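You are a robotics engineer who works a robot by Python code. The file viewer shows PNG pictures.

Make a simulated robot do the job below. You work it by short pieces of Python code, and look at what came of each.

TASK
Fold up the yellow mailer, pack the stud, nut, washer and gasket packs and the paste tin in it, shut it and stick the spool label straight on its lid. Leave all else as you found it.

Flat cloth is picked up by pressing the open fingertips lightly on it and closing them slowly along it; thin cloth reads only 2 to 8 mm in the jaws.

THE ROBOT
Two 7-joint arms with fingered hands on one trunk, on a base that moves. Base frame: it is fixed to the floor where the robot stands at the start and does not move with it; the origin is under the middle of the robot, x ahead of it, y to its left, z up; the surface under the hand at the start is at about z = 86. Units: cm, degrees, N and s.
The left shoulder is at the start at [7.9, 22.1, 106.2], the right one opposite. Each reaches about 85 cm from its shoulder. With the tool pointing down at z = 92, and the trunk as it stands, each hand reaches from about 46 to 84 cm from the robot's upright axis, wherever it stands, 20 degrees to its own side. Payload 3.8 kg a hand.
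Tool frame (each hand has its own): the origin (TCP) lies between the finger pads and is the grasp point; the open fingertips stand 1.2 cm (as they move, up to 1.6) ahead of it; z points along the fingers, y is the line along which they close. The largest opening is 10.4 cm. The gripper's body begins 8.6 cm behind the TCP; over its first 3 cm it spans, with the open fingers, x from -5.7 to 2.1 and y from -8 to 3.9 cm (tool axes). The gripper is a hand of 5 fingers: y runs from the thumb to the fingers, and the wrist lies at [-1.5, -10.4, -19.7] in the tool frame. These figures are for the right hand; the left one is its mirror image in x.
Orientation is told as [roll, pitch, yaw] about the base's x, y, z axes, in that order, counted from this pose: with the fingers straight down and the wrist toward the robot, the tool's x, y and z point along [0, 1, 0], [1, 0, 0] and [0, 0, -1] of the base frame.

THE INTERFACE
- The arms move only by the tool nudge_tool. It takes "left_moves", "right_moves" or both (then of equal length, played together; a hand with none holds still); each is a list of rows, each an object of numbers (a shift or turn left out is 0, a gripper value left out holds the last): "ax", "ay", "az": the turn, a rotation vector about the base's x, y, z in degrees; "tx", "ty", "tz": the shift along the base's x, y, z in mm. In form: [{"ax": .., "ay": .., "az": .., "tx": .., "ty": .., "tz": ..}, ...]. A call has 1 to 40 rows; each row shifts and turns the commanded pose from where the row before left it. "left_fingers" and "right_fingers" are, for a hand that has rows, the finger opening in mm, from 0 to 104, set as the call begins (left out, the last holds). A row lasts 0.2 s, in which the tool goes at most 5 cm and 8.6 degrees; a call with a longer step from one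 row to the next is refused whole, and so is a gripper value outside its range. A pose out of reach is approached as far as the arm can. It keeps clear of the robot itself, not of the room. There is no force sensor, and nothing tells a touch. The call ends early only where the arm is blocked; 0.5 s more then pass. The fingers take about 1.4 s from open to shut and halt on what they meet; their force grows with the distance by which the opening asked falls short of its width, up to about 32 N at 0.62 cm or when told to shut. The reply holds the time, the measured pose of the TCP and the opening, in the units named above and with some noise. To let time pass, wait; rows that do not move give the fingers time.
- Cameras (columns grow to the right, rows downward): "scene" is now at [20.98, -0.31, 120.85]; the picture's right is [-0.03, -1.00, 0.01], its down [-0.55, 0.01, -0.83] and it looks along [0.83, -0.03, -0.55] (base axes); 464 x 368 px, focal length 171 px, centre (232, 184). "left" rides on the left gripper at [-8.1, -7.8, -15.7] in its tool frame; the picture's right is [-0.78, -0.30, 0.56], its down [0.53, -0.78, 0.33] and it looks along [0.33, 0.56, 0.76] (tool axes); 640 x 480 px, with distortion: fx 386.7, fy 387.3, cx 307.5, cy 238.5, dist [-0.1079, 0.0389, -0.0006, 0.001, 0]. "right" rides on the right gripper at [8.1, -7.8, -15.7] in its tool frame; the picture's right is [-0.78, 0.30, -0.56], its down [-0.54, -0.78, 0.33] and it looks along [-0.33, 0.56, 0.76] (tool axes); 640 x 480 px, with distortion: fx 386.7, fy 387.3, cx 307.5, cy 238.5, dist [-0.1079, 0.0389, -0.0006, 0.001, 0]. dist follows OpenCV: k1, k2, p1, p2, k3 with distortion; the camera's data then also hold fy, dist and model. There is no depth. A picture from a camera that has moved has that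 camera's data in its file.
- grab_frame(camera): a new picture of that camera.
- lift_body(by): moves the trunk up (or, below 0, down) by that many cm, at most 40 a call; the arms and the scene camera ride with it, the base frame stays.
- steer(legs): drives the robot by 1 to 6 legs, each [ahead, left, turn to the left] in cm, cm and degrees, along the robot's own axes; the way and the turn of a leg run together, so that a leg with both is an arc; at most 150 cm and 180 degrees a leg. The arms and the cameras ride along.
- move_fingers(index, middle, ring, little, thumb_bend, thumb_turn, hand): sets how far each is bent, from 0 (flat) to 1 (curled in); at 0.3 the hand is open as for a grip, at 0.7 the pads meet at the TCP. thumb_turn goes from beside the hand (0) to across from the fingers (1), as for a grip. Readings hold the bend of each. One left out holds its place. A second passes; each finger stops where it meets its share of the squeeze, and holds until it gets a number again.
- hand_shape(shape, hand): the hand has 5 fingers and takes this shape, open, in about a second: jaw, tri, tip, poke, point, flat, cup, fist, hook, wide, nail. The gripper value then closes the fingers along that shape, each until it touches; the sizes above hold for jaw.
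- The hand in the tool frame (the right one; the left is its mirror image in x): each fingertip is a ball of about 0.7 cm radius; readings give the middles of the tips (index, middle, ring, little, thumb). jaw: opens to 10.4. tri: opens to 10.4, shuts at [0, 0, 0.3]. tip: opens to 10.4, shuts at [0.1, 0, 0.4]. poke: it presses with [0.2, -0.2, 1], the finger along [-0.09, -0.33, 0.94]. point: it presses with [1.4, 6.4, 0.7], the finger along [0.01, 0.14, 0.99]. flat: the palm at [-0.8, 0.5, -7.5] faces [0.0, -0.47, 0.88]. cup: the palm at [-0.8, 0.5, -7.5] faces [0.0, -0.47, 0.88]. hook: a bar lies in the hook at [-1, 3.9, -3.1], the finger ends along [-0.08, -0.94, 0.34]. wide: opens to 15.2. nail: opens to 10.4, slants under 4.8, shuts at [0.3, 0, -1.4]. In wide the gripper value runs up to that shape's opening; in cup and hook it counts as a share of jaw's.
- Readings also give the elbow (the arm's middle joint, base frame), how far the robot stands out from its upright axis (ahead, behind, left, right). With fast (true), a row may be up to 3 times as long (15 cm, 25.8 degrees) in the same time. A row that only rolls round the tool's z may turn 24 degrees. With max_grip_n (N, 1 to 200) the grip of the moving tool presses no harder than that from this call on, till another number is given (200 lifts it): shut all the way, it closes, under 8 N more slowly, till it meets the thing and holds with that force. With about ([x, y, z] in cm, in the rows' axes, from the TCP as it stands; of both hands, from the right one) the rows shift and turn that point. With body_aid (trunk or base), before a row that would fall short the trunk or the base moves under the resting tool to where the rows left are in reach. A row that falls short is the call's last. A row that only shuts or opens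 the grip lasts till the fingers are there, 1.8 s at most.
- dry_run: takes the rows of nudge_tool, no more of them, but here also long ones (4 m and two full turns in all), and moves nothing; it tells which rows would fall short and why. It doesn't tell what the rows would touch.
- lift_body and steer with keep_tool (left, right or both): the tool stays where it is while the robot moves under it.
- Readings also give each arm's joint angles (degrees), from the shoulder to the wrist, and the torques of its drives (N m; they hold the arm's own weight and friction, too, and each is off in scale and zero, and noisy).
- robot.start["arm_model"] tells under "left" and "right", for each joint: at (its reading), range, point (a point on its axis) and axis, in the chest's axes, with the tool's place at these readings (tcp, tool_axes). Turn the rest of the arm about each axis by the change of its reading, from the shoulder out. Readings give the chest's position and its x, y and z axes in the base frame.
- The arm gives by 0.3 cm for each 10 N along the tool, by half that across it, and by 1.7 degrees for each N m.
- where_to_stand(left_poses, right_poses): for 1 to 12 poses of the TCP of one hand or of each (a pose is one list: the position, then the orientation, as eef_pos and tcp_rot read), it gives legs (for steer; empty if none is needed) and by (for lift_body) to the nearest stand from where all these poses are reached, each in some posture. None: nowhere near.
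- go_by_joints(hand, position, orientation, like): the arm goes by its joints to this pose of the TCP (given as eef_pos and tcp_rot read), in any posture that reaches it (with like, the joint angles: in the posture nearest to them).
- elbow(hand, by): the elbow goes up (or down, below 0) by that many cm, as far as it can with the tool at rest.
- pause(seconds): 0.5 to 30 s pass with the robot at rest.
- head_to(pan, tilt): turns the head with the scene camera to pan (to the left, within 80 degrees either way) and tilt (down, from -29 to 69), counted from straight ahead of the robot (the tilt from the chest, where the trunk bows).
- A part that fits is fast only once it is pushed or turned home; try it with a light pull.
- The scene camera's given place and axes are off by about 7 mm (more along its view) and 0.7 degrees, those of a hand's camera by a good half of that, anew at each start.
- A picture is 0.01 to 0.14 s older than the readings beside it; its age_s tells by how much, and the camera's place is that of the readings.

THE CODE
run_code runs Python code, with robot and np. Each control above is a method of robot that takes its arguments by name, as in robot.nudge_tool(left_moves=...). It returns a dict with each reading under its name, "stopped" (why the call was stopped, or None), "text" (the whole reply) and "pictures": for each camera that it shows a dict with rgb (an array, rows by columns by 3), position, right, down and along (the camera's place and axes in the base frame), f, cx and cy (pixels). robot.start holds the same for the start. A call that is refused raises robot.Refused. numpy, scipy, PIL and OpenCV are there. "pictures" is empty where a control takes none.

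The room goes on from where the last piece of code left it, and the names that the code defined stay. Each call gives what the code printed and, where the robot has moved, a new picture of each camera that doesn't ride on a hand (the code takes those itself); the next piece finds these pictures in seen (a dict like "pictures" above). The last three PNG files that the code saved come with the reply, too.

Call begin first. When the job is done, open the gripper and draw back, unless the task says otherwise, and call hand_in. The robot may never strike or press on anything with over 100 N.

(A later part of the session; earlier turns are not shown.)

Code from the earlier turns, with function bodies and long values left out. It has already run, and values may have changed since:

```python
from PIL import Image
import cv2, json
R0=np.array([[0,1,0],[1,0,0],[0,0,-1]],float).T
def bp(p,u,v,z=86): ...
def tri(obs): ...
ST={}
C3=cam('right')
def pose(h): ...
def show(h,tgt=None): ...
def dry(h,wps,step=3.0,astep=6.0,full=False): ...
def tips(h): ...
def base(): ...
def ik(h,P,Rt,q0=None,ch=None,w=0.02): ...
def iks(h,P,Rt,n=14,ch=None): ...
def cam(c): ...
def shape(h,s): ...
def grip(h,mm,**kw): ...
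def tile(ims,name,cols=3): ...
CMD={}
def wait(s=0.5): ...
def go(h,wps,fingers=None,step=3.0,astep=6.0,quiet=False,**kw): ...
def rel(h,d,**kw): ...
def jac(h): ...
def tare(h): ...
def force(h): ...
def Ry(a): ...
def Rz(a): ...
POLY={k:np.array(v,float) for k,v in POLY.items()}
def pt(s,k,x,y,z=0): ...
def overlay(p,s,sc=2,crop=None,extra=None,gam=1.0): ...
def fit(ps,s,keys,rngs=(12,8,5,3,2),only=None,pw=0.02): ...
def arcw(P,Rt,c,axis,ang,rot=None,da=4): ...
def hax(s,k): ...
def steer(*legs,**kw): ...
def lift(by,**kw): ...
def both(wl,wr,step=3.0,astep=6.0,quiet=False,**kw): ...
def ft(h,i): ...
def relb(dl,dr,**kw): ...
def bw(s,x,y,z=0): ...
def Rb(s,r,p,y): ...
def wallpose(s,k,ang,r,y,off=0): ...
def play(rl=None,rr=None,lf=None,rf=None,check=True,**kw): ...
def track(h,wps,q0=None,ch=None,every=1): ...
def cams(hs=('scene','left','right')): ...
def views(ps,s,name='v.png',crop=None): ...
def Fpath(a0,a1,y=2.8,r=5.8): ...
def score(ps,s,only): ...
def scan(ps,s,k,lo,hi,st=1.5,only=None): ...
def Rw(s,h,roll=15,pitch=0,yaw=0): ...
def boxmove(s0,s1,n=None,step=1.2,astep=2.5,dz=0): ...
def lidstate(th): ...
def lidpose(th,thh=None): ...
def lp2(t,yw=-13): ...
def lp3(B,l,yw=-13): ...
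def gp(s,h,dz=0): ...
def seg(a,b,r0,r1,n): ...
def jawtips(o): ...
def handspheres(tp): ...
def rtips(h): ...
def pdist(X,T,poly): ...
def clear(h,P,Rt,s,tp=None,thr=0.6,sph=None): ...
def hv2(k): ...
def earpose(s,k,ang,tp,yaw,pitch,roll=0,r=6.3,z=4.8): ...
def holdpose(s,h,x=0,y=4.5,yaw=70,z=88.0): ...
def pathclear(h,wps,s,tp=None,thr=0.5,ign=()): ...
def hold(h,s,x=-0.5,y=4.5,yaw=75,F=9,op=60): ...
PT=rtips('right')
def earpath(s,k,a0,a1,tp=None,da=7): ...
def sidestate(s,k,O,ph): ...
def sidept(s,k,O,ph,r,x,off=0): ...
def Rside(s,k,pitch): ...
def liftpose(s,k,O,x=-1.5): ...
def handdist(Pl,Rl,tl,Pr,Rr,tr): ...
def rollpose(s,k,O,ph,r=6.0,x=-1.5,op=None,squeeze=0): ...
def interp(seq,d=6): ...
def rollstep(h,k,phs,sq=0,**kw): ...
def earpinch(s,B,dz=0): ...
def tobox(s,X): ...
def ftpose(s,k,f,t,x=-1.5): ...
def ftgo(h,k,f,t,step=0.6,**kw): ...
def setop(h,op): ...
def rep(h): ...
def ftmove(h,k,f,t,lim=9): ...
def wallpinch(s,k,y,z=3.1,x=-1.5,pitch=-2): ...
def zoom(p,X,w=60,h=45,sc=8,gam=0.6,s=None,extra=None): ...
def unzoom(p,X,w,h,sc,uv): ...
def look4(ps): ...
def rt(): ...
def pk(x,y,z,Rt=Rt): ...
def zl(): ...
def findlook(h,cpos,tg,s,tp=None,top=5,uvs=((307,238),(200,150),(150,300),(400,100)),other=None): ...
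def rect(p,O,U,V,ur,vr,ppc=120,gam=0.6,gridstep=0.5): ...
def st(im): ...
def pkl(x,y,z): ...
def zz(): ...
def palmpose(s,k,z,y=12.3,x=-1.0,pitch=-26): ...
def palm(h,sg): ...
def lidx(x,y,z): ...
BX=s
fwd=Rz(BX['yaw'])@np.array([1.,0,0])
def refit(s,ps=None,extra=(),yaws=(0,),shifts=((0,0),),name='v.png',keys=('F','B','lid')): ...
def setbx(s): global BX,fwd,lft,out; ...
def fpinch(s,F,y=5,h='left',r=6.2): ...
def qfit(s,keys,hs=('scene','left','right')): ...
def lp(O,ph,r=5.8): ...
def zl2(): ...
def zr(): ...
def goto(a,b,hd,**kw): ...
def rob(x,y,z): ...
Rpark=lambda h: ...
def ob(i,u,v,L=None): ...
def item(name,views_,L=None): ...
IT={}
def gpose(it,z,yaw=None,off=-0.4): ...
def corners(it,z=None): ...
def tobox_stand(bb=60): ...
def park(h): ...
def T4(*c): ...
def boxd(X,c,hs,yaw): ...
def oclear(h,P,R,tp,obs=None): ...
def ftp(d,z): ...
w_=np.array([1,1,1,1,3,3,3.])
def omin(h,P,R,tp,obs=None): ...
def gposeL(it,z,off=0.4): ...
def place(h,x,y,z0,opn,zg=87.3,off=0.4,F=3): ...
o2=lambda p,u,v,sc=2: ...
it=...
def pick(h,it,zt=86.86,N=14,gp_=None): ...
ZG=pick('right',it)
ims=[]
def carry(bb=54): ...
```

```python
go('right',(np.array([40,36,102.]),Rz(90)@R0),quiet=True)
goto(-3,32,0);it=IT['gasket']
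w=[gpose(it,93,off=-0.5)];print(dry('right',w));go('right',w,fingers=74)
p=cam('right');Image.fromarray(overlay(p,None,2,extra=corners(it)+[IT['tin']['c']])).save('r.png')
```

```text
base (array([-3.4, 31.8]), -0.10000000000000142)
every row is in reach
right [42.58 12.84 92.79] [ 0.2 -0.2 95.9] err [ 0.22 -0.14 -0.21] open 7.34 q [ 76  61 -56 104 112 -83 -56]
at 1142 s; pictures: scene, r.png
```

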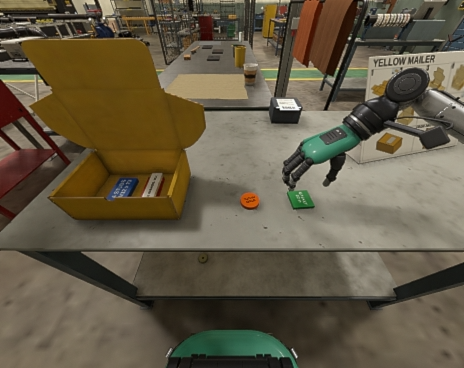

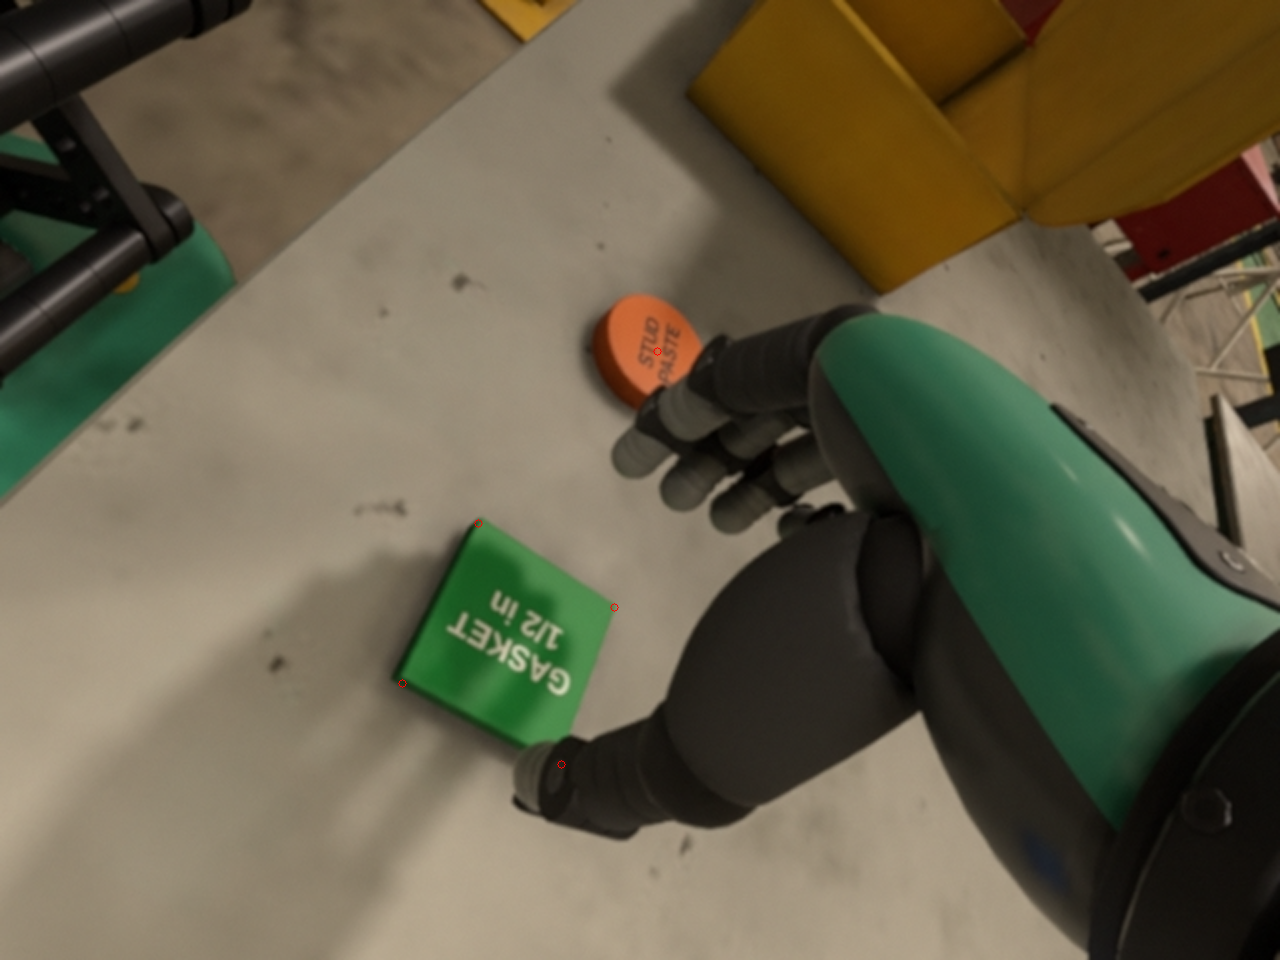

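```python
it['c']=it['c']+[0,0.1,0]
def pick(h,it,zt=86.82,N=12,off=-0.4):
    go(h,gpose(it,88.0,off=off),quiet=True)
    for i in range(6):
        z=tips(h)[[0,1,4],2].min()
        if z<zt+0.05: break
        rel(h,[0,0,-min(0.4,z-zt)],quiet=True)
    print(tips(h)[:,2].round(2),CMD[h][0].round(2));zg=pose(h)[0][2]
    grip(h,0,max_grip_n=N);wait(0.8);show(h)
    rel(h,[0,0,1.6],step=0.8,quiet=True);show(h);ims=[]
    for i in range(2):
        p=cam(h);ims.append(overlay(p,None,4,(190,190,370,370),gam=0.8));print(ST[h+'_opening'],rtips(h)[:,1].round(2));wait(1)
    tile(ims,'v.png',2);return zg
ZG=pick('right',it,off=-0.3)
```

```text
[86.81 86.97 87.28 88.46 86.95] [42.56 13.1  87.07]
right [42.69 13.14 87.3 ] [ 0.2 -0.1 95.8]  open 5.0 q [ 71  62 -60 104 109 -77 -60]
right [42.81 13.15 88.79] [ 0.2 -0.1 95.8]  open 4.97 q [ 72  61 -59 104 110 -79 -59]
4.97 [ 2.96  2.94  2.9   3.85 -3.61]
4.97 [ 2.96  2.94  2.9   3.55 -3.61]
at 1149 s; pictures: scene, v.png
```

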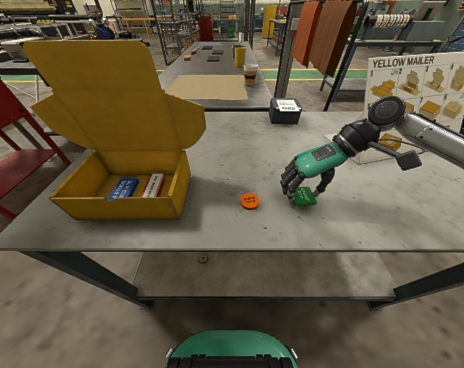

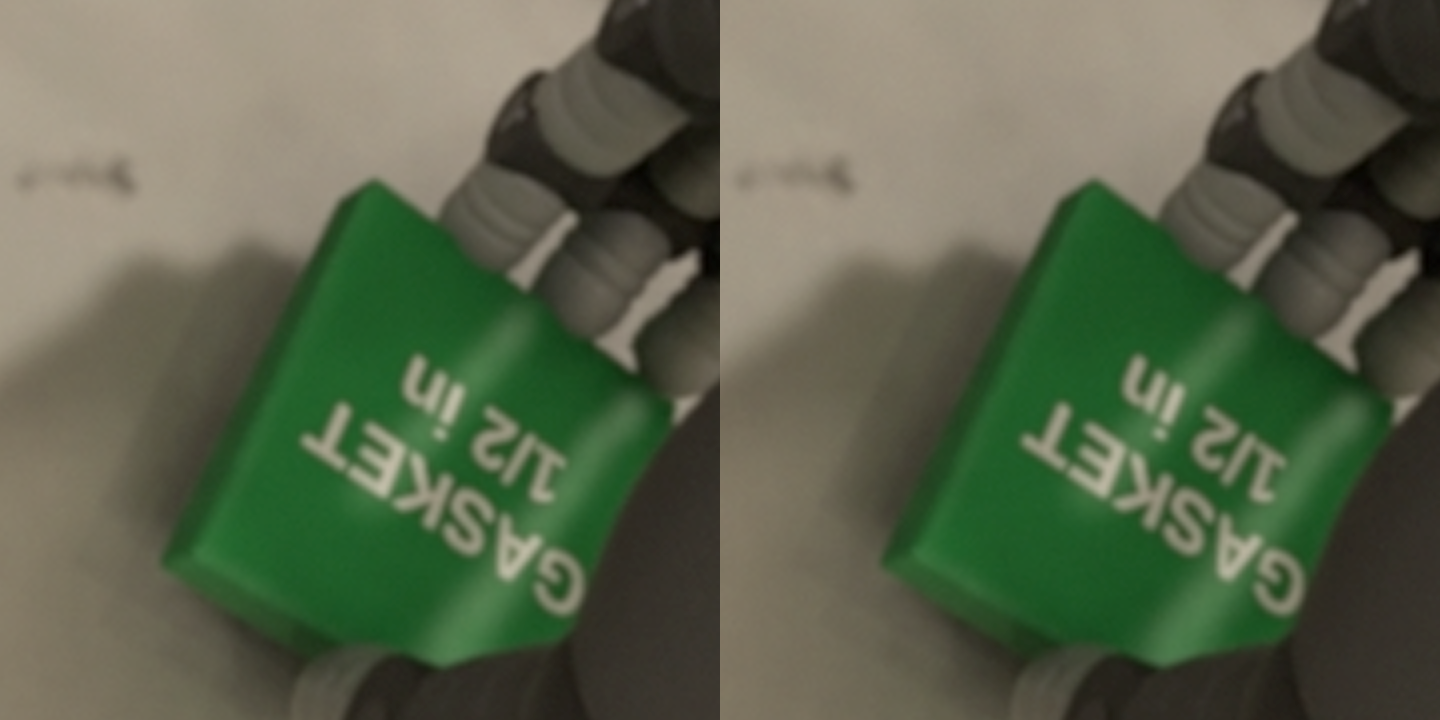

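```python
rel('right',[0,0,2.5],quiet=True)
ps=carry(58)
place('right',0.7,4.55,0.125+1.5,66,zg=ZG,off=0.3,F=2.5)
```

```text
base (array([-3.1, 58.2]), 0.6999999999999993)
4.88
fit {'a': 45.13, 'b': 57.71, 'yaw': -0.01, 'F': 90.52, 'B': 86.38, 'lid': 8.12} n 682 med 0.33
4.88
  row 14 [45.5 62.3 95.6] ['T:wrist 0.3']
clear:  False
Traceback (most recent call last):
  File "code186", line 3, in <module>
    place('right',0.7,4.55,0.125+1.5,66,zg=ZG,off=0.3,F=2.5)
    ~~~~~^^^^^^^^^^^^^^^^^^^^^^^^^^^^^^^^^^^^^^^^^^^^^^^^^^^
  File "code179", line 8, in place
    assert ok and all(k.split(':')[0] in('','floor','table') for k in c.split(' | '))
           ^^^^^^^^^^^^^^^^^^^^^^^^^^^^^^^^^^^^^^^^^^^^^^^^^^^^^^^^^^^^^^^^^^^^^^^^^^
AssertionError
at 1161 s; pictures: scene
```

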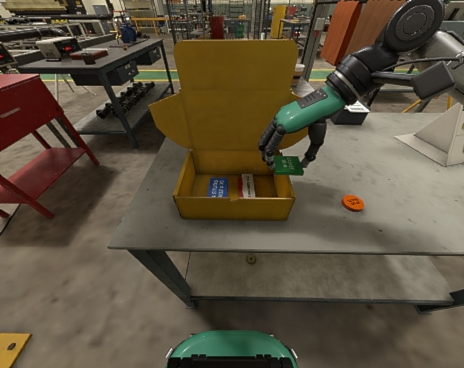

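```python
go('right',(np.array([41,56,100.5]),Rz(84)@R0),quiet=True,step=2)
ps=cams(('scene','right'));s=fit(ps,{**BX,'b':57.0},['a','b','yaw','F','B','lid'],rngs=(6,4,3,2));setbx(s)
p=ps[1];tile([overlay(p,BX,1.5,extra=[bw(BX,0.6+i*4.17,4.7+j*2.54,1.62) for i in(-1,1) for j in(-1,1)])],'v.png',1)
```

```text
fit {'a': 45.13, 'b': 57.8, 'yaw': -0.02, 'F': 90.76, 'B': 91.29, 'lid': -1.34} n 668 med 0.37
at 1163 s; pictures: scene, v.png
```

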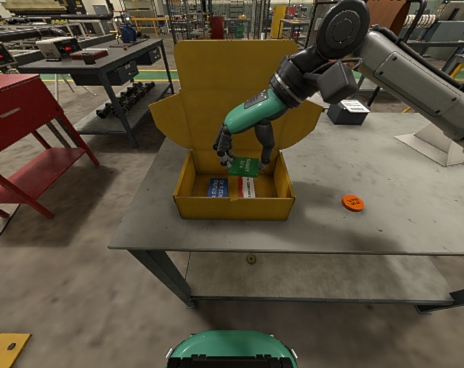

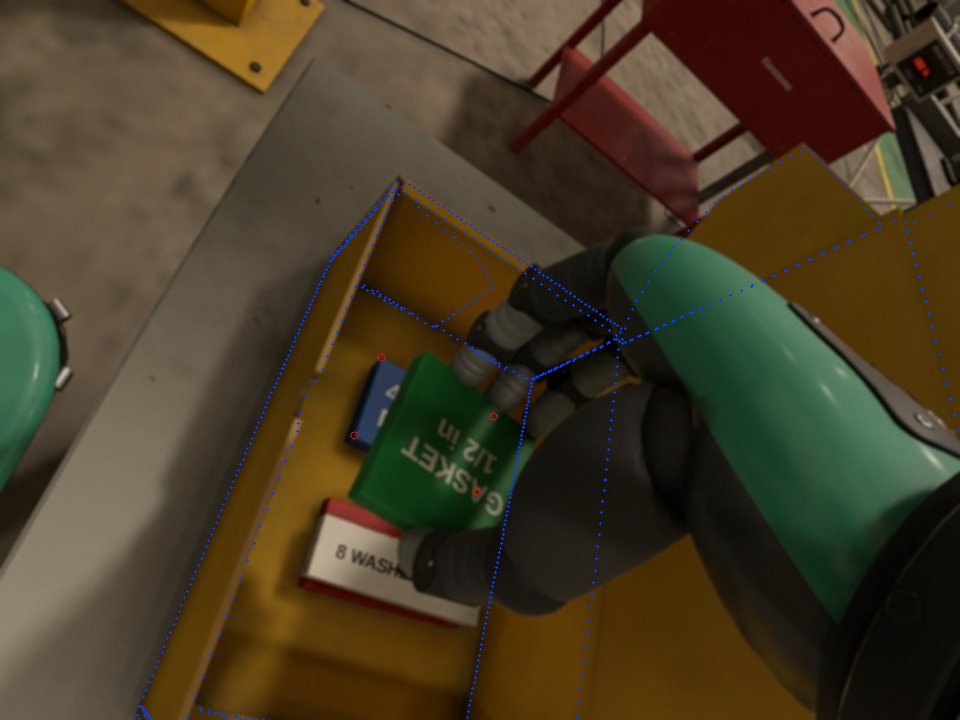

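```python
place('right',0.6,4.6,0.125+1.5,66,zg=ZG,off=0.3,F=2.5)
```

```text
clear:  True
down 3 0.22 [-0.5 -0.8  3.6]
open 6.64
at 1172 s; pictures: scene, v.png
```

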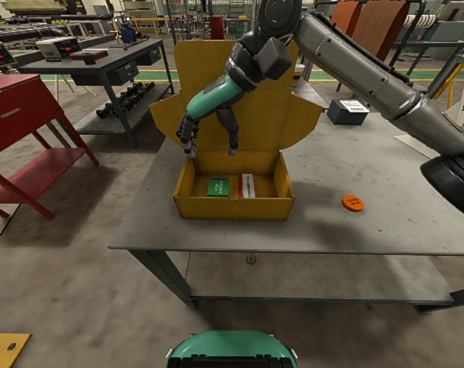

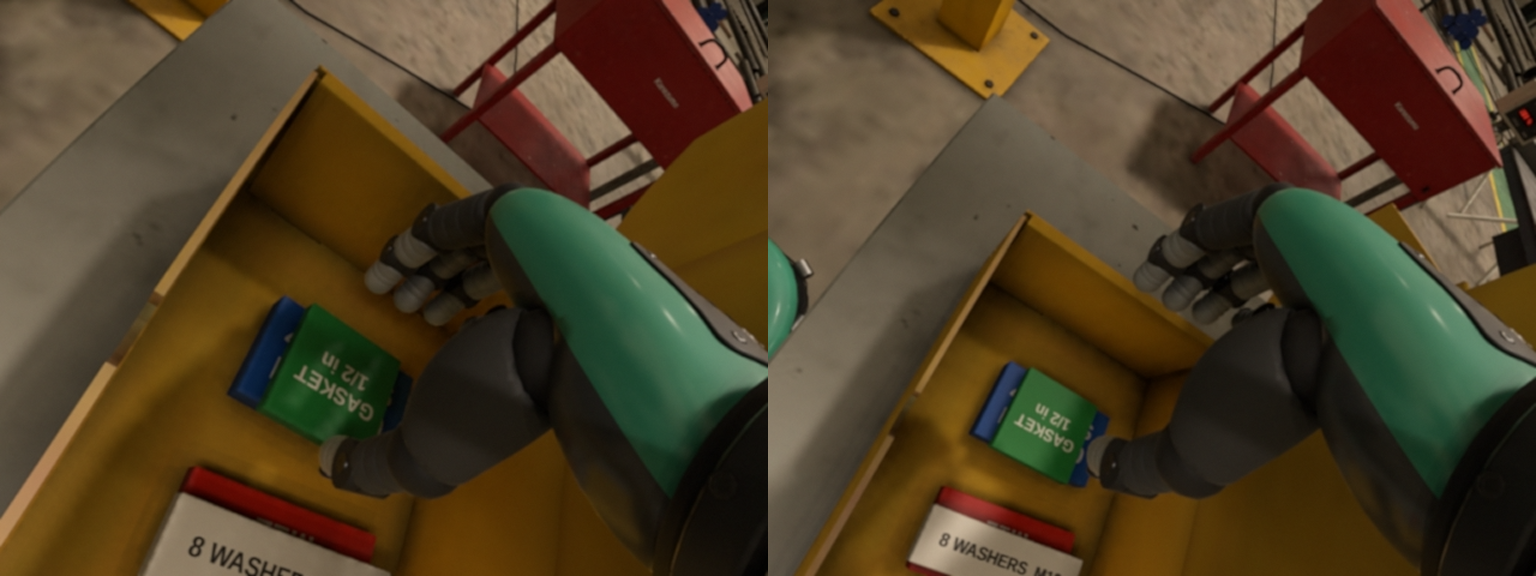

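```python
it=dict(IT['tin']);it['yaw']=-12;it['c']=it['c']+[0,0.4,0]
w=[(np.array([41,38,102.]),Rz(82)@R0),gpose(it,93,off=-0.25)];print(dry('right',w),pathclear('right',w,BX,jawtips(72),0.5));go('right',w,fingers=72)
p=cam('right');Image.fromarray(overlay(p,None,2,extra=[it['c']+2.55*Rz(t)[:,0] for t in range(0,360,45)])).save('r.png')
```

```text
every row is in reach True
right [41.91 27.01 92.76] [ 0.  -0.2 78.1] err [ 0.    0.18 -0.24] open 6.97 q [ 66  83 -50 105 119 -76 -59]
at 1176 s; pictures: scene, r.png
```

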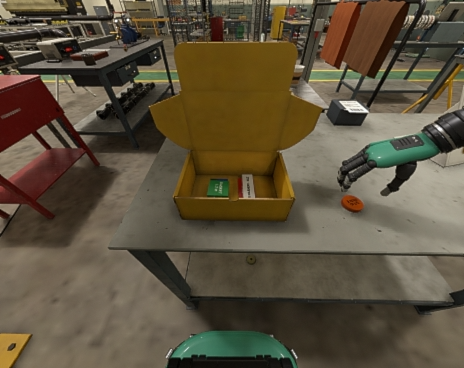

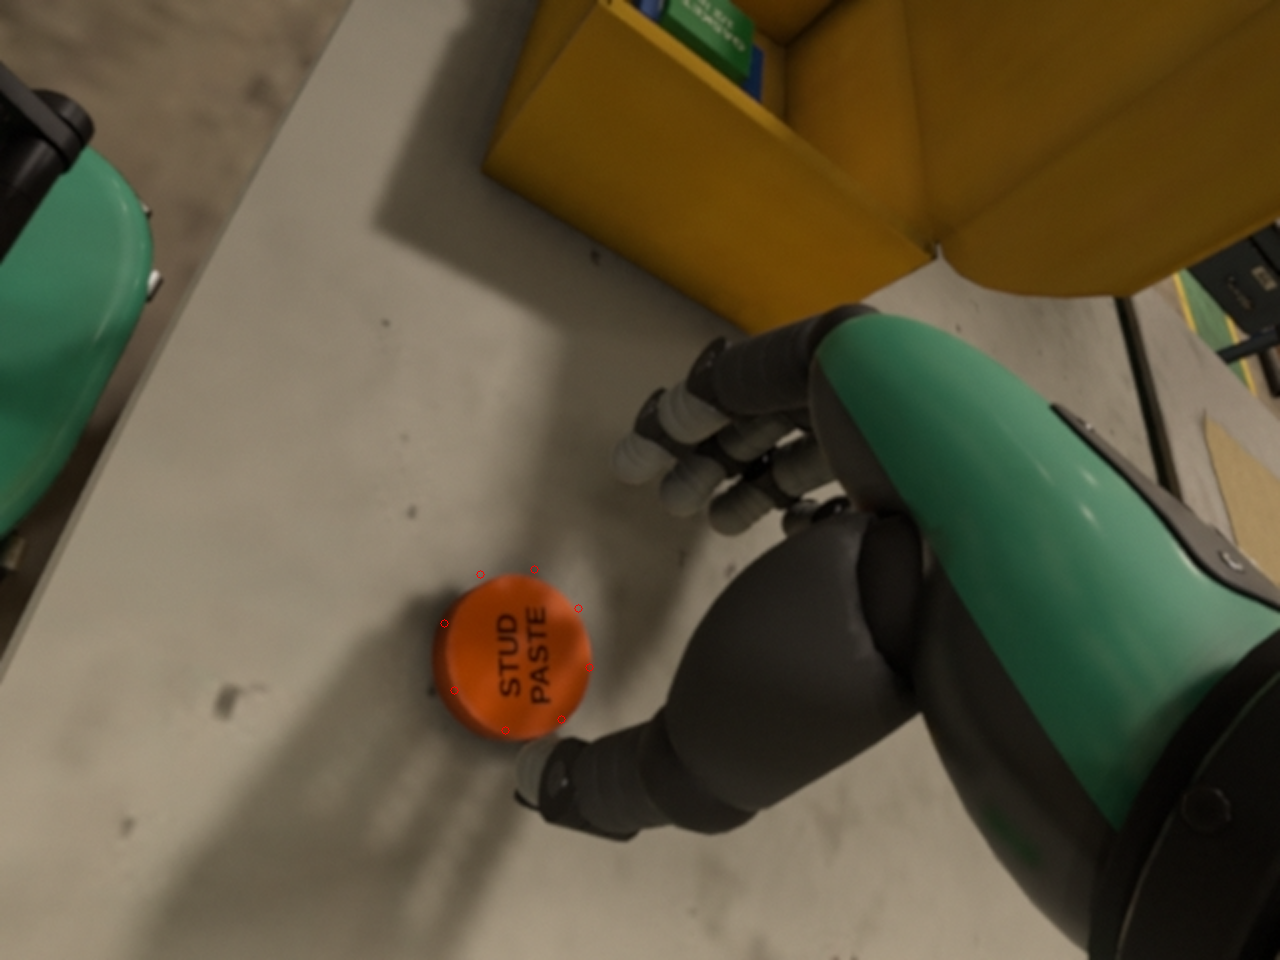

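```python
it['c']=it['c']+[0.1,-0.25,0]
shape('right','tri');grip('right',72);wait(0.5);print(rtips('right').round(1))
ZG=pick('right',it,zt=86.88,N=10,off=-0.2)
```

```text
[[ 0.8  4.3  0.4]
 [-0.8  4.2  0.4]
 [-2.5 -0.7 -5.6]
 [-3.5 -0.9 -6.2]
 [-0.  -4.4  0.3]]
[87.8  87.95 93.63 94.19 87.37] [42.05 26.57 85.6 ]
right [42.2  27.34 87.64] [-1.3 -3.  78.1]  open 2.9 q [ 59  83 -52 103 120 -68 -67]
right [42.05 27.12 88.11] [-0.7 -1.5 78.1]  open 2.85 q [ 60  83 -51 104 119 -70 -65]
2.85 [ 3.27  4.18 -0.58 -0.66  0.22]
2.19 [ 2.62  3.15 -0.46 -0.59  1.02]
at 1195 s; pictures: scene, v.png
```

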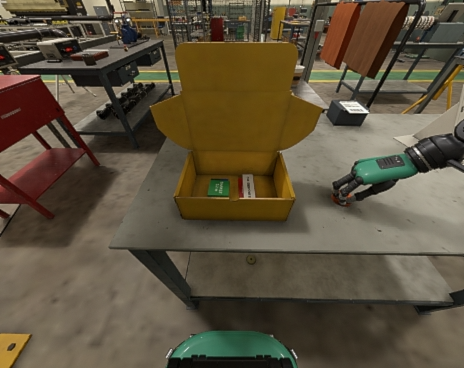

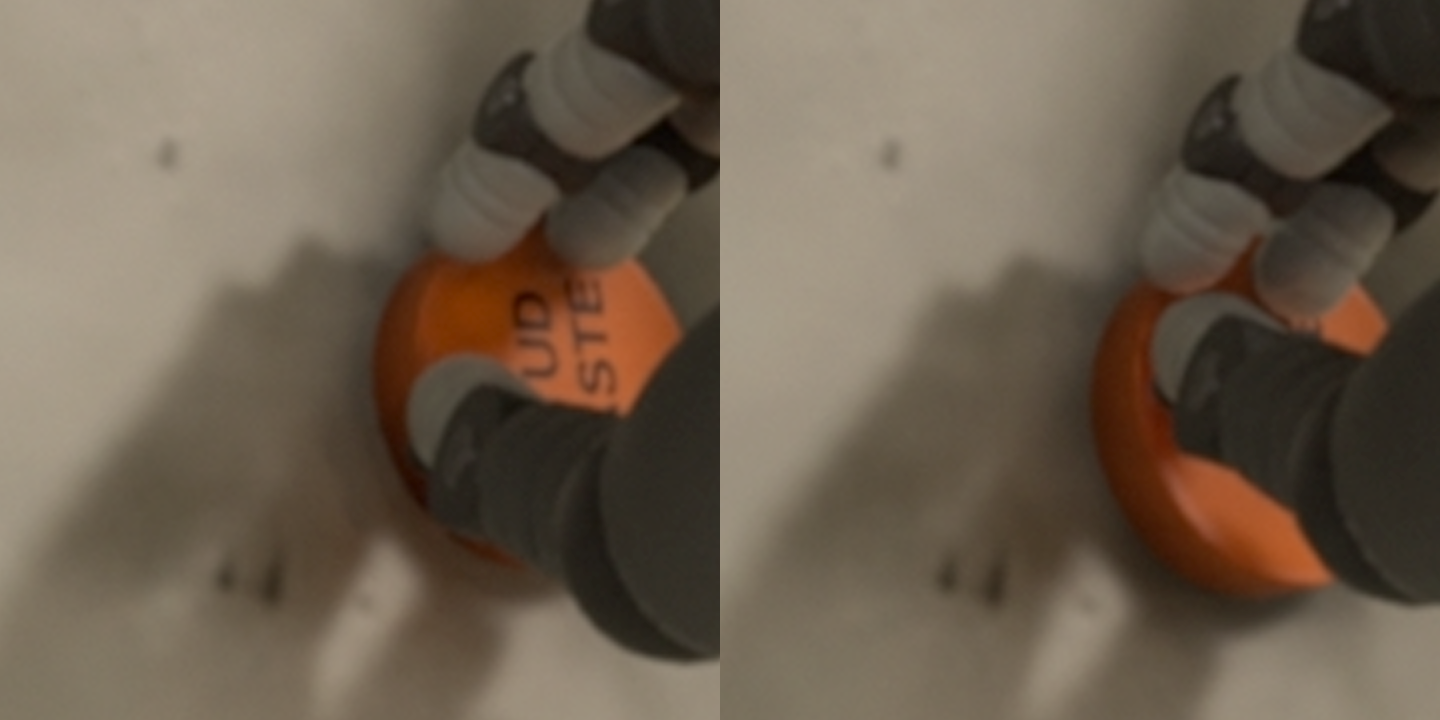

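```python
print(ST['right_elbow'],ST['right_bend'],tips('right').round(2),force('right').round(1))
T1=np.array(ST['right_joint torques']);J1=jac('right')[:3].copy()
rel('right',[0,0,2.2],step=0.8,quiet=True);show('right',CMD['right'][0]);pa=cam('right')
d=T1-np.array(ST['right_joint torques']);print('force was about',(-np.linalg.lstsq(J1.T*w_[:,None],d*w_,rcond=None)[0]).round())
grip('right',80);rel('right',[0,0,3.5],quiet=True);wait(0.5);pb=cam('right');show('right',CMD['right'][0])
tile([overlay(p,None,1.2,extra=[it['c']+2.55*Rz(t)[:,0] for t in range(0,360,45)]) for p in(pa,pb)],'v.png',2)
```

```text
[11.75, 3.43, 108.23] [0.56, 0.52, 1.0, 1.0, 0.73, 1.0] [[41.76 29.88 87.79]
 [43.56 30.03 88.09]
 [44.28 26.08 94.52]
 [45.4  25.7  95.12]
 [42.08 28.25 88.33]] [ 5.1  9.8 16.2]
right [41.95 26.6  89.41] [-0.2  0.  78.1] err [-0.1   0.03  0.01] open 1.54 q [ 61  83 -50 104 118 -73 -62]
force was about [ 1.  5. 15.]
right [41.96 26.69 92.96] [ 0.   0.1 78.1] err [-0.1   0.12  0.06] open 8.23 q [ 64  82 -48 104 118 -77 -59]
at 1201 s; pictures: scene, v.png
```

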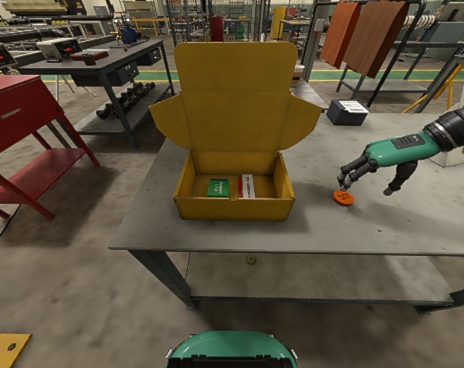

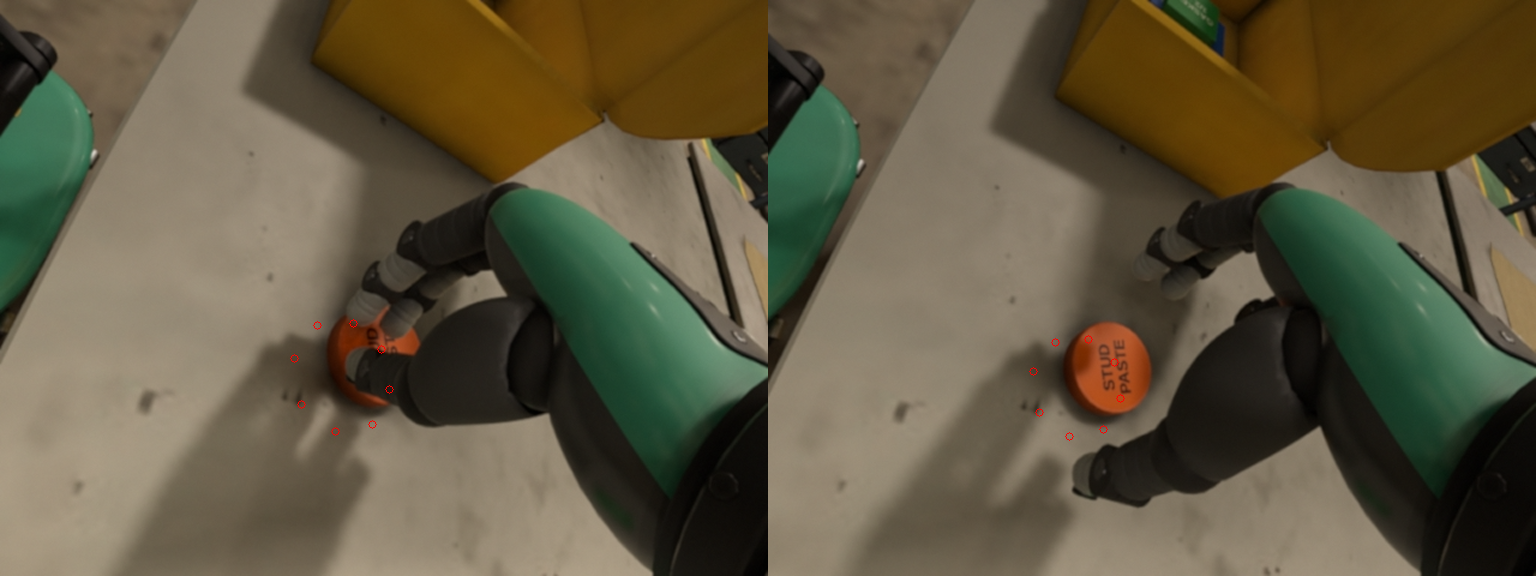

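```python
X,e=tri([(pb,(344+.5)/1.2-.5,(367+.5)/1.2-.5),(cam('scene'),344,197)]);print(X,e)
it['c']=bp(pb,(344+.5)/1.2-.5,(367+.5)/1.2-.5,87.27);print(it['c'])
grip('right',76);wait(0.5)
go('right',gpose(it,91,off=-0.1),quiet=True);ims=[];tare('right')
for z in(90,89.2,88.6,88.1,87.7,87.45,87.3):
    go('right',gpose(it,z,off=-0.1),quiet=True);f=force('right');print(z,pose('right')[0].round(2),tips('right')[[0,1,4],2].round(2),ST['right_opening'],f.round(1))
    if z in(90,88.6,87.7): ims.append(overlay(cam('right'),None,1.2))
    if np.linalg.norm(f)>6 or tips('right')[[0,1,4],2].min()<86.92: break
ims.append(overlay(cam('right'),None,1.2))
while len(ims)<4: ims.append(ims[-1]*0)
tile(ims,'v.png',2)
```

```text
[43.7266271  27.98497199 87.32229802] [0.17189291072750867, 0.17189291072750412]
[43.94722659 28.07132023 87.27      ]
90 [43.86 28.24 90.1 ] [89.72 89.65 89.75] 7.51 [-0.2 -0.1  0.2]
89.2 [43.73 28.05 89.3 ] [88.94 88.87 88.93] 7.51 [0.1 0.3 0.3]
88.6 [43.65 28.06 88.56] [88.19 88.12 88.2 ] 7.51 [ 0.1 -0.2  0.3]
88.1 [43.78 28.22 88.14] [87.77 87.7  87.78] 7.51 [ 0.2  0.3 -0.6]
87.7 [43.8  28.24 87.83] [87.46 87.39 87.47] 7.51 [ 0.2  0.1 -0.2]
87.45 [43.76 28.14 87.53] [87.15 87.08 87.18] 7.51 [ 0.4  0.  -0.2]
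87.3 [43.82 28.19 87.4 ] [87.02 86.96 87.05] 7.51 [ 0.2  0.1 -0. ]
at 1208 s; pictures: scene, v.png
```

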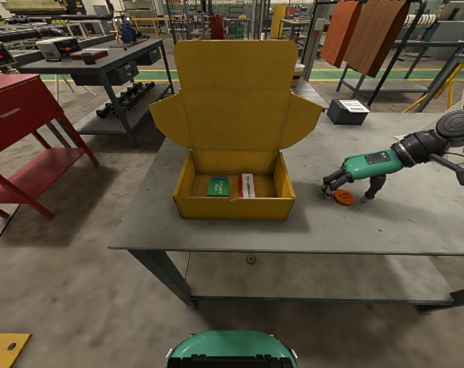

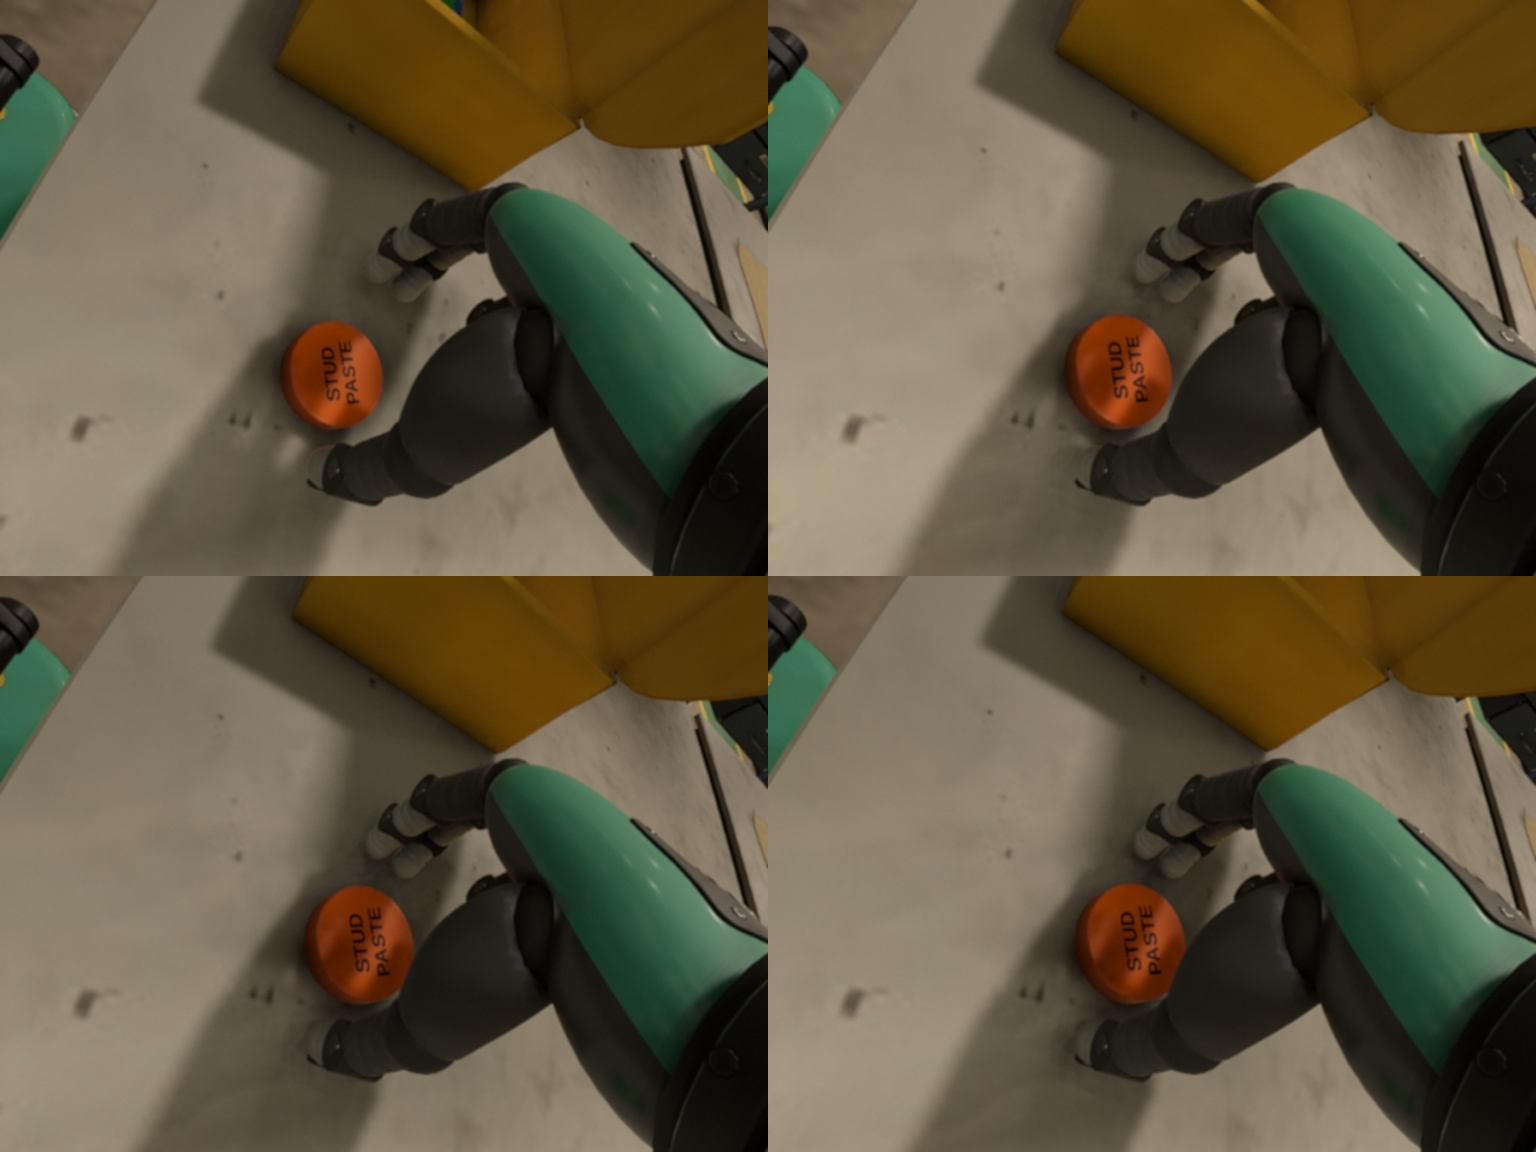

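```python
rel('right',[0,0,-0.08],quiet=True);ZG=pose('right')[0][2];print(tips('right')[[0,1,4],2].round(2),force('right').round(1))
grip('right',0,max_grip_n=10);wait(0.8);show('right',CMD['right'][0]);print(rtips('right').round(2))
rel('right',[0,0,1.6],step=0.8,quiet=True);ims=[]
for i in range(2):
    p=cam('right');ims.append(overlay(p,None,4,(190,190,370,370),gam=0.8));print(ST['right_opening'],rtips('right')[:,1].round(2));wait(1)
tile(ims,'v.png',2)
```

```text
[86.91 86.84 86.94] [ 0.2 -0.1 -0.1]
right [43.78 28.11 87.3 ] [ 0.   0.1 78. ] err [-0.07  0.02  0.08] open 4.12 q [ 65  78 -56 101 115 -71 -61]
[[ 0.93  2.62  0.38]
 [-0.95  2.82  0.35]
 [-2.49 -0.7  -6.35]
 [-3.61 -0.7  -6.77]
 [ 0.03 -3.03  0.34]]
4.12 [ 2.62  2.82 -0.35 -0.64 -3.03]
4.12 [ 2.62  2.82 -0.35 -0.64 -3.03]
at 1213 s; pictures: scene, v.png
```

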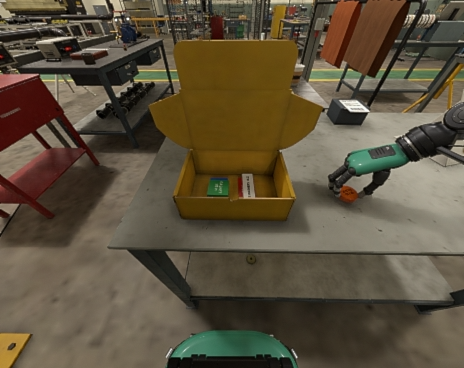

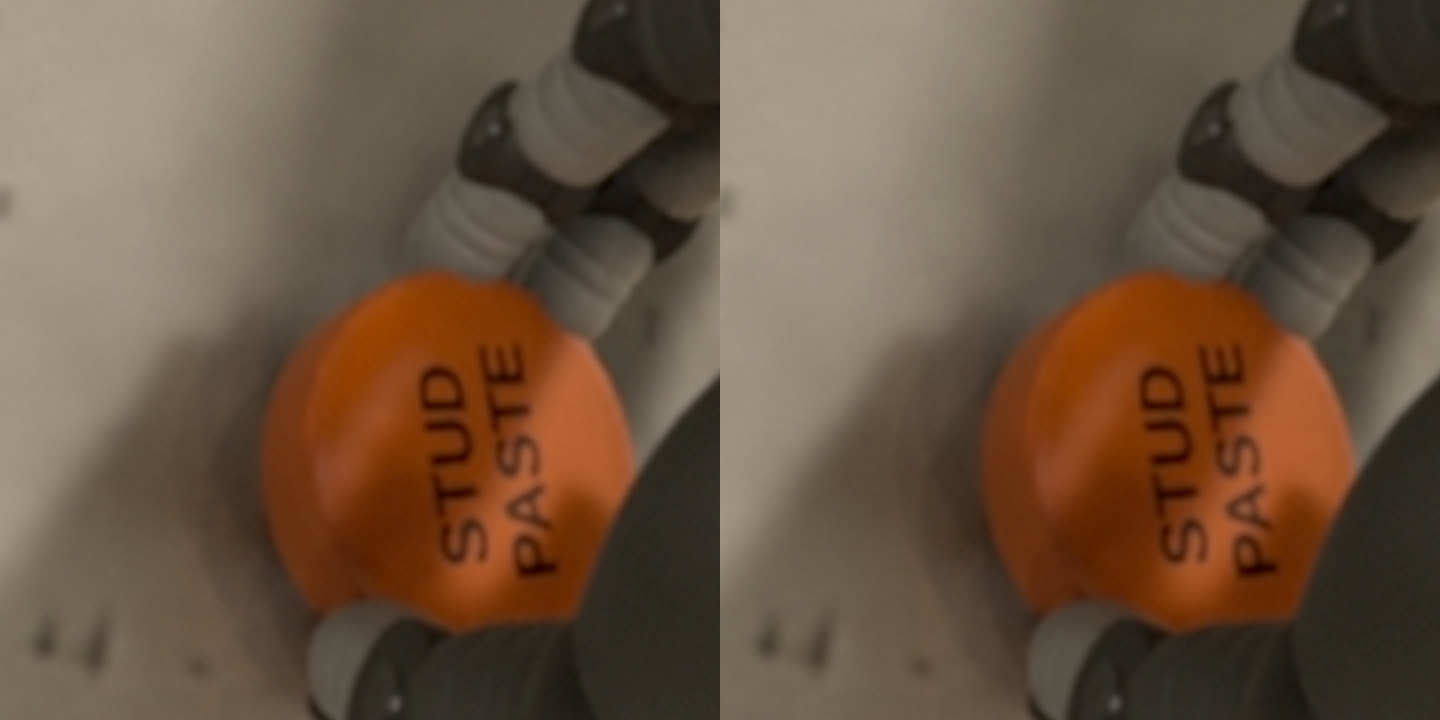

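```python
go('right',[(np.r_[CMD['right'][0][:2],92],None),(np.array([42.5,34,99]),Rz(84)@R0),(np.array([41.5,56,100]),Rz(86)@R0)],quiet=True,step=2);print(ST['right_opening'])
ps=cams(('scene','right'));s=fit(ps,BX,['a','b','yaw','F','B','lid'],rngs=(6,4,3,2));setbx(s)
R=Rb(BX,0,0,88);P=bw(BX,0.6,4.7,0);P[2]=ZG-86.02+BX['z']+0.125+1.5+0.8
w=[(np.r_[P[:2],99.5],R),(P+[0,0,0.8],R)];assert pathclear('right',w,BX,jawtips(60),0.3,('floor',))
go('right',w,quiet=True,step=2);tare('right')
for i in range(9):
    rel('right',[0,0,-0.13],quiet=True);f=force('right')
    if f[2]>2.5: break
print(i,pose('right')[0][2]-P[2],f.round(1))
grip('right',60);wait(0.8);rel('right',[0,0,2.5],step=1.3,quiet=True);p=cam('right');go('right',(np.r_[P[:2]-fwd[:2]*3,102],R),quiet=True)
tile([overlay(p,None,1.2),overlay(cam('right'),None,1.2)],'v.png',2);shape('right','jaw')
```

```text
4.12
fit {'a': 45.17, 'b': 57.81, 'yaw': -0.12, 'F': 90.76, 'B': 91.25, 'lid': -0.57} n 622 med 0.34
5 0.26499999999998636 [-0.3 -0.6  4.3]
at 1228 s; pictures: scene, v.png
```

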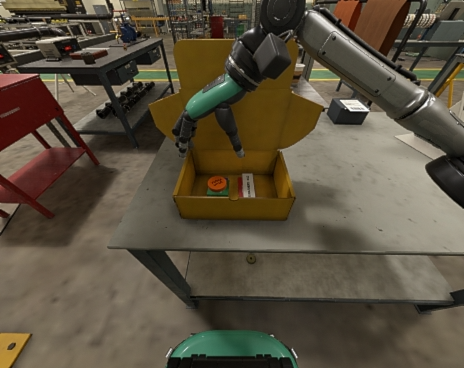

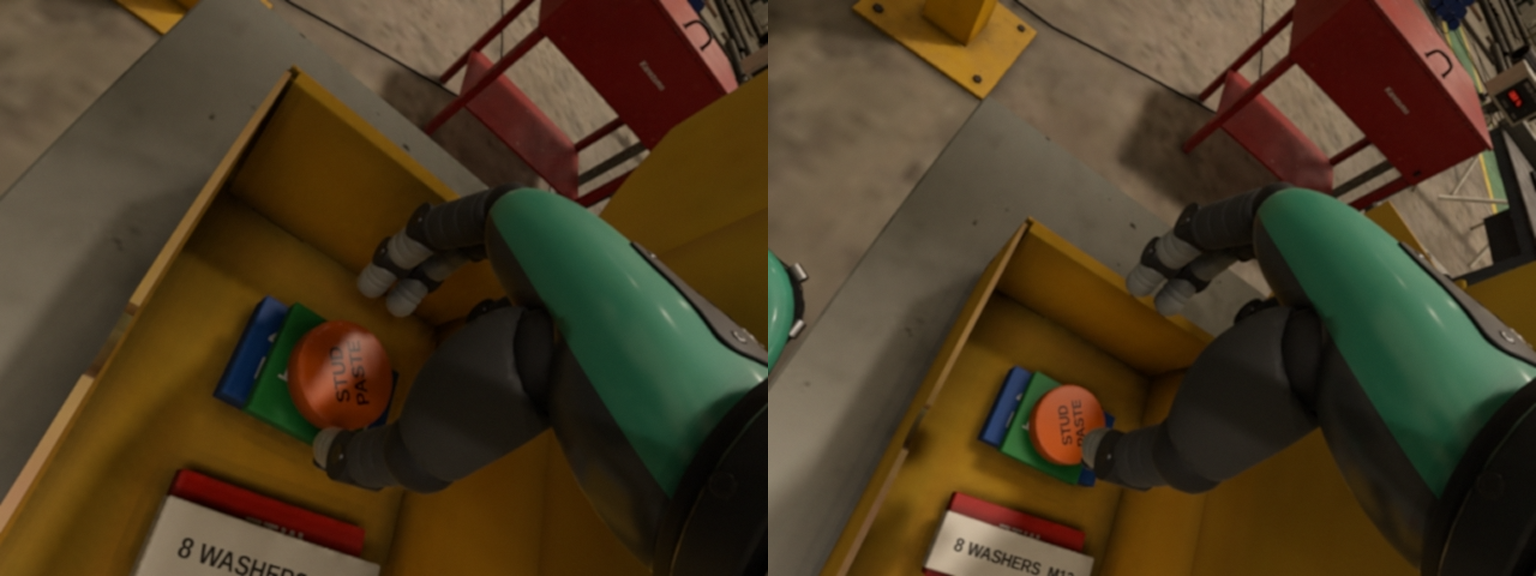

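```python
for k in('DL','DR','T','lid'): print(k,np.round(POLY[k],1).tolist())
print(PT.round(2)); PK=np.array([[0.2,0.1,0.3],[-0.94,-0.26,-4.49],[-2.53,-0.68,-5.1],[-3.87,-0.98,-5.72],[1.19,0,-3.82]])
def tippose(h,X,R,tp): return np.array(X)-R@(tp[0]*([-1,1,1] if h=='left' else 1)),R
def support(h,s,y=3,z=22.3,gap=0.0,pit=-72,yaw=25):
    sg=1 if h=='left' else -1
    return tippose(h,pt(s,'lid',z-8.6,y*sg,0.95+gap),Rb(s,0,pit,-yaw*sg),PT)
def tuckpose(s,T,r=6,y=-6.5,roll=50,yaw=10,pit=0):
    return tippose('right',pt({**s,'T':T},'T',r,y,-0.83),Rb(s,roll,pit,yaw),PK)
def dustpose(s,h,D,r=5.8,lx=12.5):
    k='DL' if h=='left' else 'DR';sg=1 if h=='left' else -1
    return tippose(h,pt({**s,k:D},k,r,-lx*sg,-0.83),Rb(s,-75*sg,0,sg*np.interp(D,[0,60,140],[-8,5,35])),PK)
print(tobox(BX,pt(BX,'lid',13.7,3,0.95)),tobox(BX,pt(BX,'DR',5.8,12.5,-0.83)),tobox(BX,pt(BX,'T',6,-6.5,-0.83)))
S=support('left',BX);print('sup',clear('left',*S,{**BX,'T':100},PT,1.0),[q.round() for q in iks('left',*S,n=6)])
qr=np.array(ST['right_joint angles'])
for T in(-10,0,30,60,85,102):
    P,R=tuckpose(BX,T);qr,e=ik('right',P,R,qr,None);print(T,clear('right',P,R,{**BX,'T':max(T,0)},PK,0.7),handdist(*S,PT,P,R,PK),qr.round(),round(e,2))
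for D in(-10,0,30,60,90,115,140):
    P,R=dustpose(BX,'right',D);qr,e=ik('right',P,R,qr,None);print(D,clear('right',P,R,{**BX,'T':60,'DR':max(D,0)},PK,0.7),handdist(*S,PT,P,R,PK),qr.round(),round(e,2))
```

```text
DL [[0.0, -0.2], [1.5, -0.4], [3.2, -1.3], [4.8, -2.8], [6.3, -4.7], [7.7, -7.2], [7.7, -12.6], [0.0, -15.2]]
DR [[0.0, 0.2], [1.5, 0.4], [3.2, 1.3], [4.8, 2.8], [6.3, 4.7], [7.7, 7.2], [7.7, 12.6], [0.0, 15.2]]
T [[0.0, -11.2], [6.4, -11.2], [7.5, -10.8], [8.0, -9.7], [8.0, 9.7], [7.5, 10.8], [6.4, 11.2], [0.0, 11.2]]
lid [[0.0, -11.8], [16.0, -11.8], [16.0, 11.8], [0.0, 11.8]]
[[ 1.35  6.6  -0.15]
 [-1.03 -0.76 -5.2 ]
 [-2.46 -0.95 -5.82]
 [-3.74 -1.03 -6.09]
 [ 1.89  3.4  -2.81]]
[ 7.04937148  3.         22.2856946 ] [  8.84350011 -17.6         21.106923  ] [ 8.35828316 -6.5        30.64162236]
sup lid:tip0 0.1,f0 0.8 | T:f0 -0.3,f1 0.2,f2 0.6 [array([ 17.,  24., -25., 129., -22., -17.,  45.]), array([ 54.,  54., -65., 129., -53., -43., 104.])]
-10 T:th -0.2 tip0-tip0 11.3 [ 93.  46. -49.  92.  96. -67.  52.] 0.0
0 T:tip0 -0.0,th 0.3,f0 0.5,tip1 0.6 tip0-tip0 11.3 [ 93.  47. -49.  94.  97. -67.  54.] 0.0
30 T:tip0 -0.0,th 0.7 tip0-tip0 11.0 [ 91.  52. -48. 102.  97. -66.  58.] 0.0
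60 T:tip0 -0.0,f2 0.7,f0 0.7 f0-tip0 10.4 [ 87.  57. -47. 110.  97. -63.  60.] 0.0
85 T:tip0 -0.0,f2 0.4,f0 0.5 f0-tip0 9.9 [ 82.  59. -45. 114.  95. -61.  61.] 0.0
102 T:f2 -0.6,tip0 -0.0,f1 0.3,f0 0.4 tip0-tip0 9.5 [ 78.  60. -44. 116.  94. -59.  60.] 0.0
-10  tip0-tip0 19.2 [ 47.  44.  -8.  93. 105. -65.  35.] 0.0
0 DR:tip0 -0.0,f0 0.6 tip0-tip0 19.3 [ 44.  42.  -4.  95. 102. -67.  37.] 0.0
30 DR:tip0 -0.0 tip0-tip0 18.9 [ 32.  44.   3. 109.  96. -61.  46.] 0.0
60 DR:tip0 -0.0 tip0-tip0 17.4 [ 23.  48.   7. 122.  87. -53.  59.] 0.0
90 DR:tip0 -0.0 tip0-tip0 15.0 [ 19.  47.   5. 135.  61. -50.  84.] 0.0
115 DR:tip0 -0.0,f0 0.7 tip0-tip0 12.5 [ 22.  35.  -3. 142.  37. -62.  95.] 0.0
140 DR:tip0 -0.0,f0 0.5 tip0-tip0 10.0 [ 27.  24. -13. 143.  14. -71. 101.] 0.0
at 1228 s; pictures: none, as the robot has not moved
```

```python
import inspect
print(BX)
show('left'); show('right'); print(base())
```

```text
{'a': 45.1650179935688, 'b': 57.805039931138786, 'yaw': -0.11639743450039294, 'z': 86.12, 'F': 90.76100866970903, 'B': 91.2523457650554, 'lid': -0.571741560987803, 'T': 3.538756595112359, 'BR': 89.78852987873339, 'FR': 95.7306285851807, 'BL': 90.6545785925804, 'FL': 94.07001311563343, 'L': 89, 'Li': 180, 'R': 90, 'Ri': 180}
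left [ 21.15  94.68 101.96] [ -0.1   0.1 -44.4]  open 5.37 q [103 135 -67 138 131 -78 -39]
right [ 42.56  62.49 102.09] [ 0.1 -0.1 87.6]  open 10.04 q [ 93  28 -62  99  98 -79 -17]
(array([-3.1, 58.2]), 0.6999999999999993)
at 1228 s; pictures: none, as the robot has not moved
```

```python
ps=cams(('scene','left','right'))
views(ps,BX,'v.png')
Image.fromarray(cv2.resize(ps[0]['rgb'],None,fx=3,fy=3,interpolation=cv2.INTER_CUBIC)).save('s.png')
Image.fromarray(cv2.resize(C3['rgb'],None,fx=2,fy=2,interpolation=cv2.INTER_CUBIC)).save('c3.png')
print(PT,PK)
```

```text
[[ 1.35  6.6  -0.15]
 [-1.03 -0.76 -5.2 ]
 [-2.46 -0.95 -5.82]
 [-3.74 -1.03 -6.09]
 [ 1.89  3.4  -2.81]] [[ 0.2   0.1   0.3 ]
 [-0.94 -0.26 -4.49]
 [-2.53 -0.68 -5.1 ]
 [-3.87 -0.98 -5.72]
 [ 1.19  0.   -3.82]]
at 1228 s; pictures: v.png, s.png, c3.png
```

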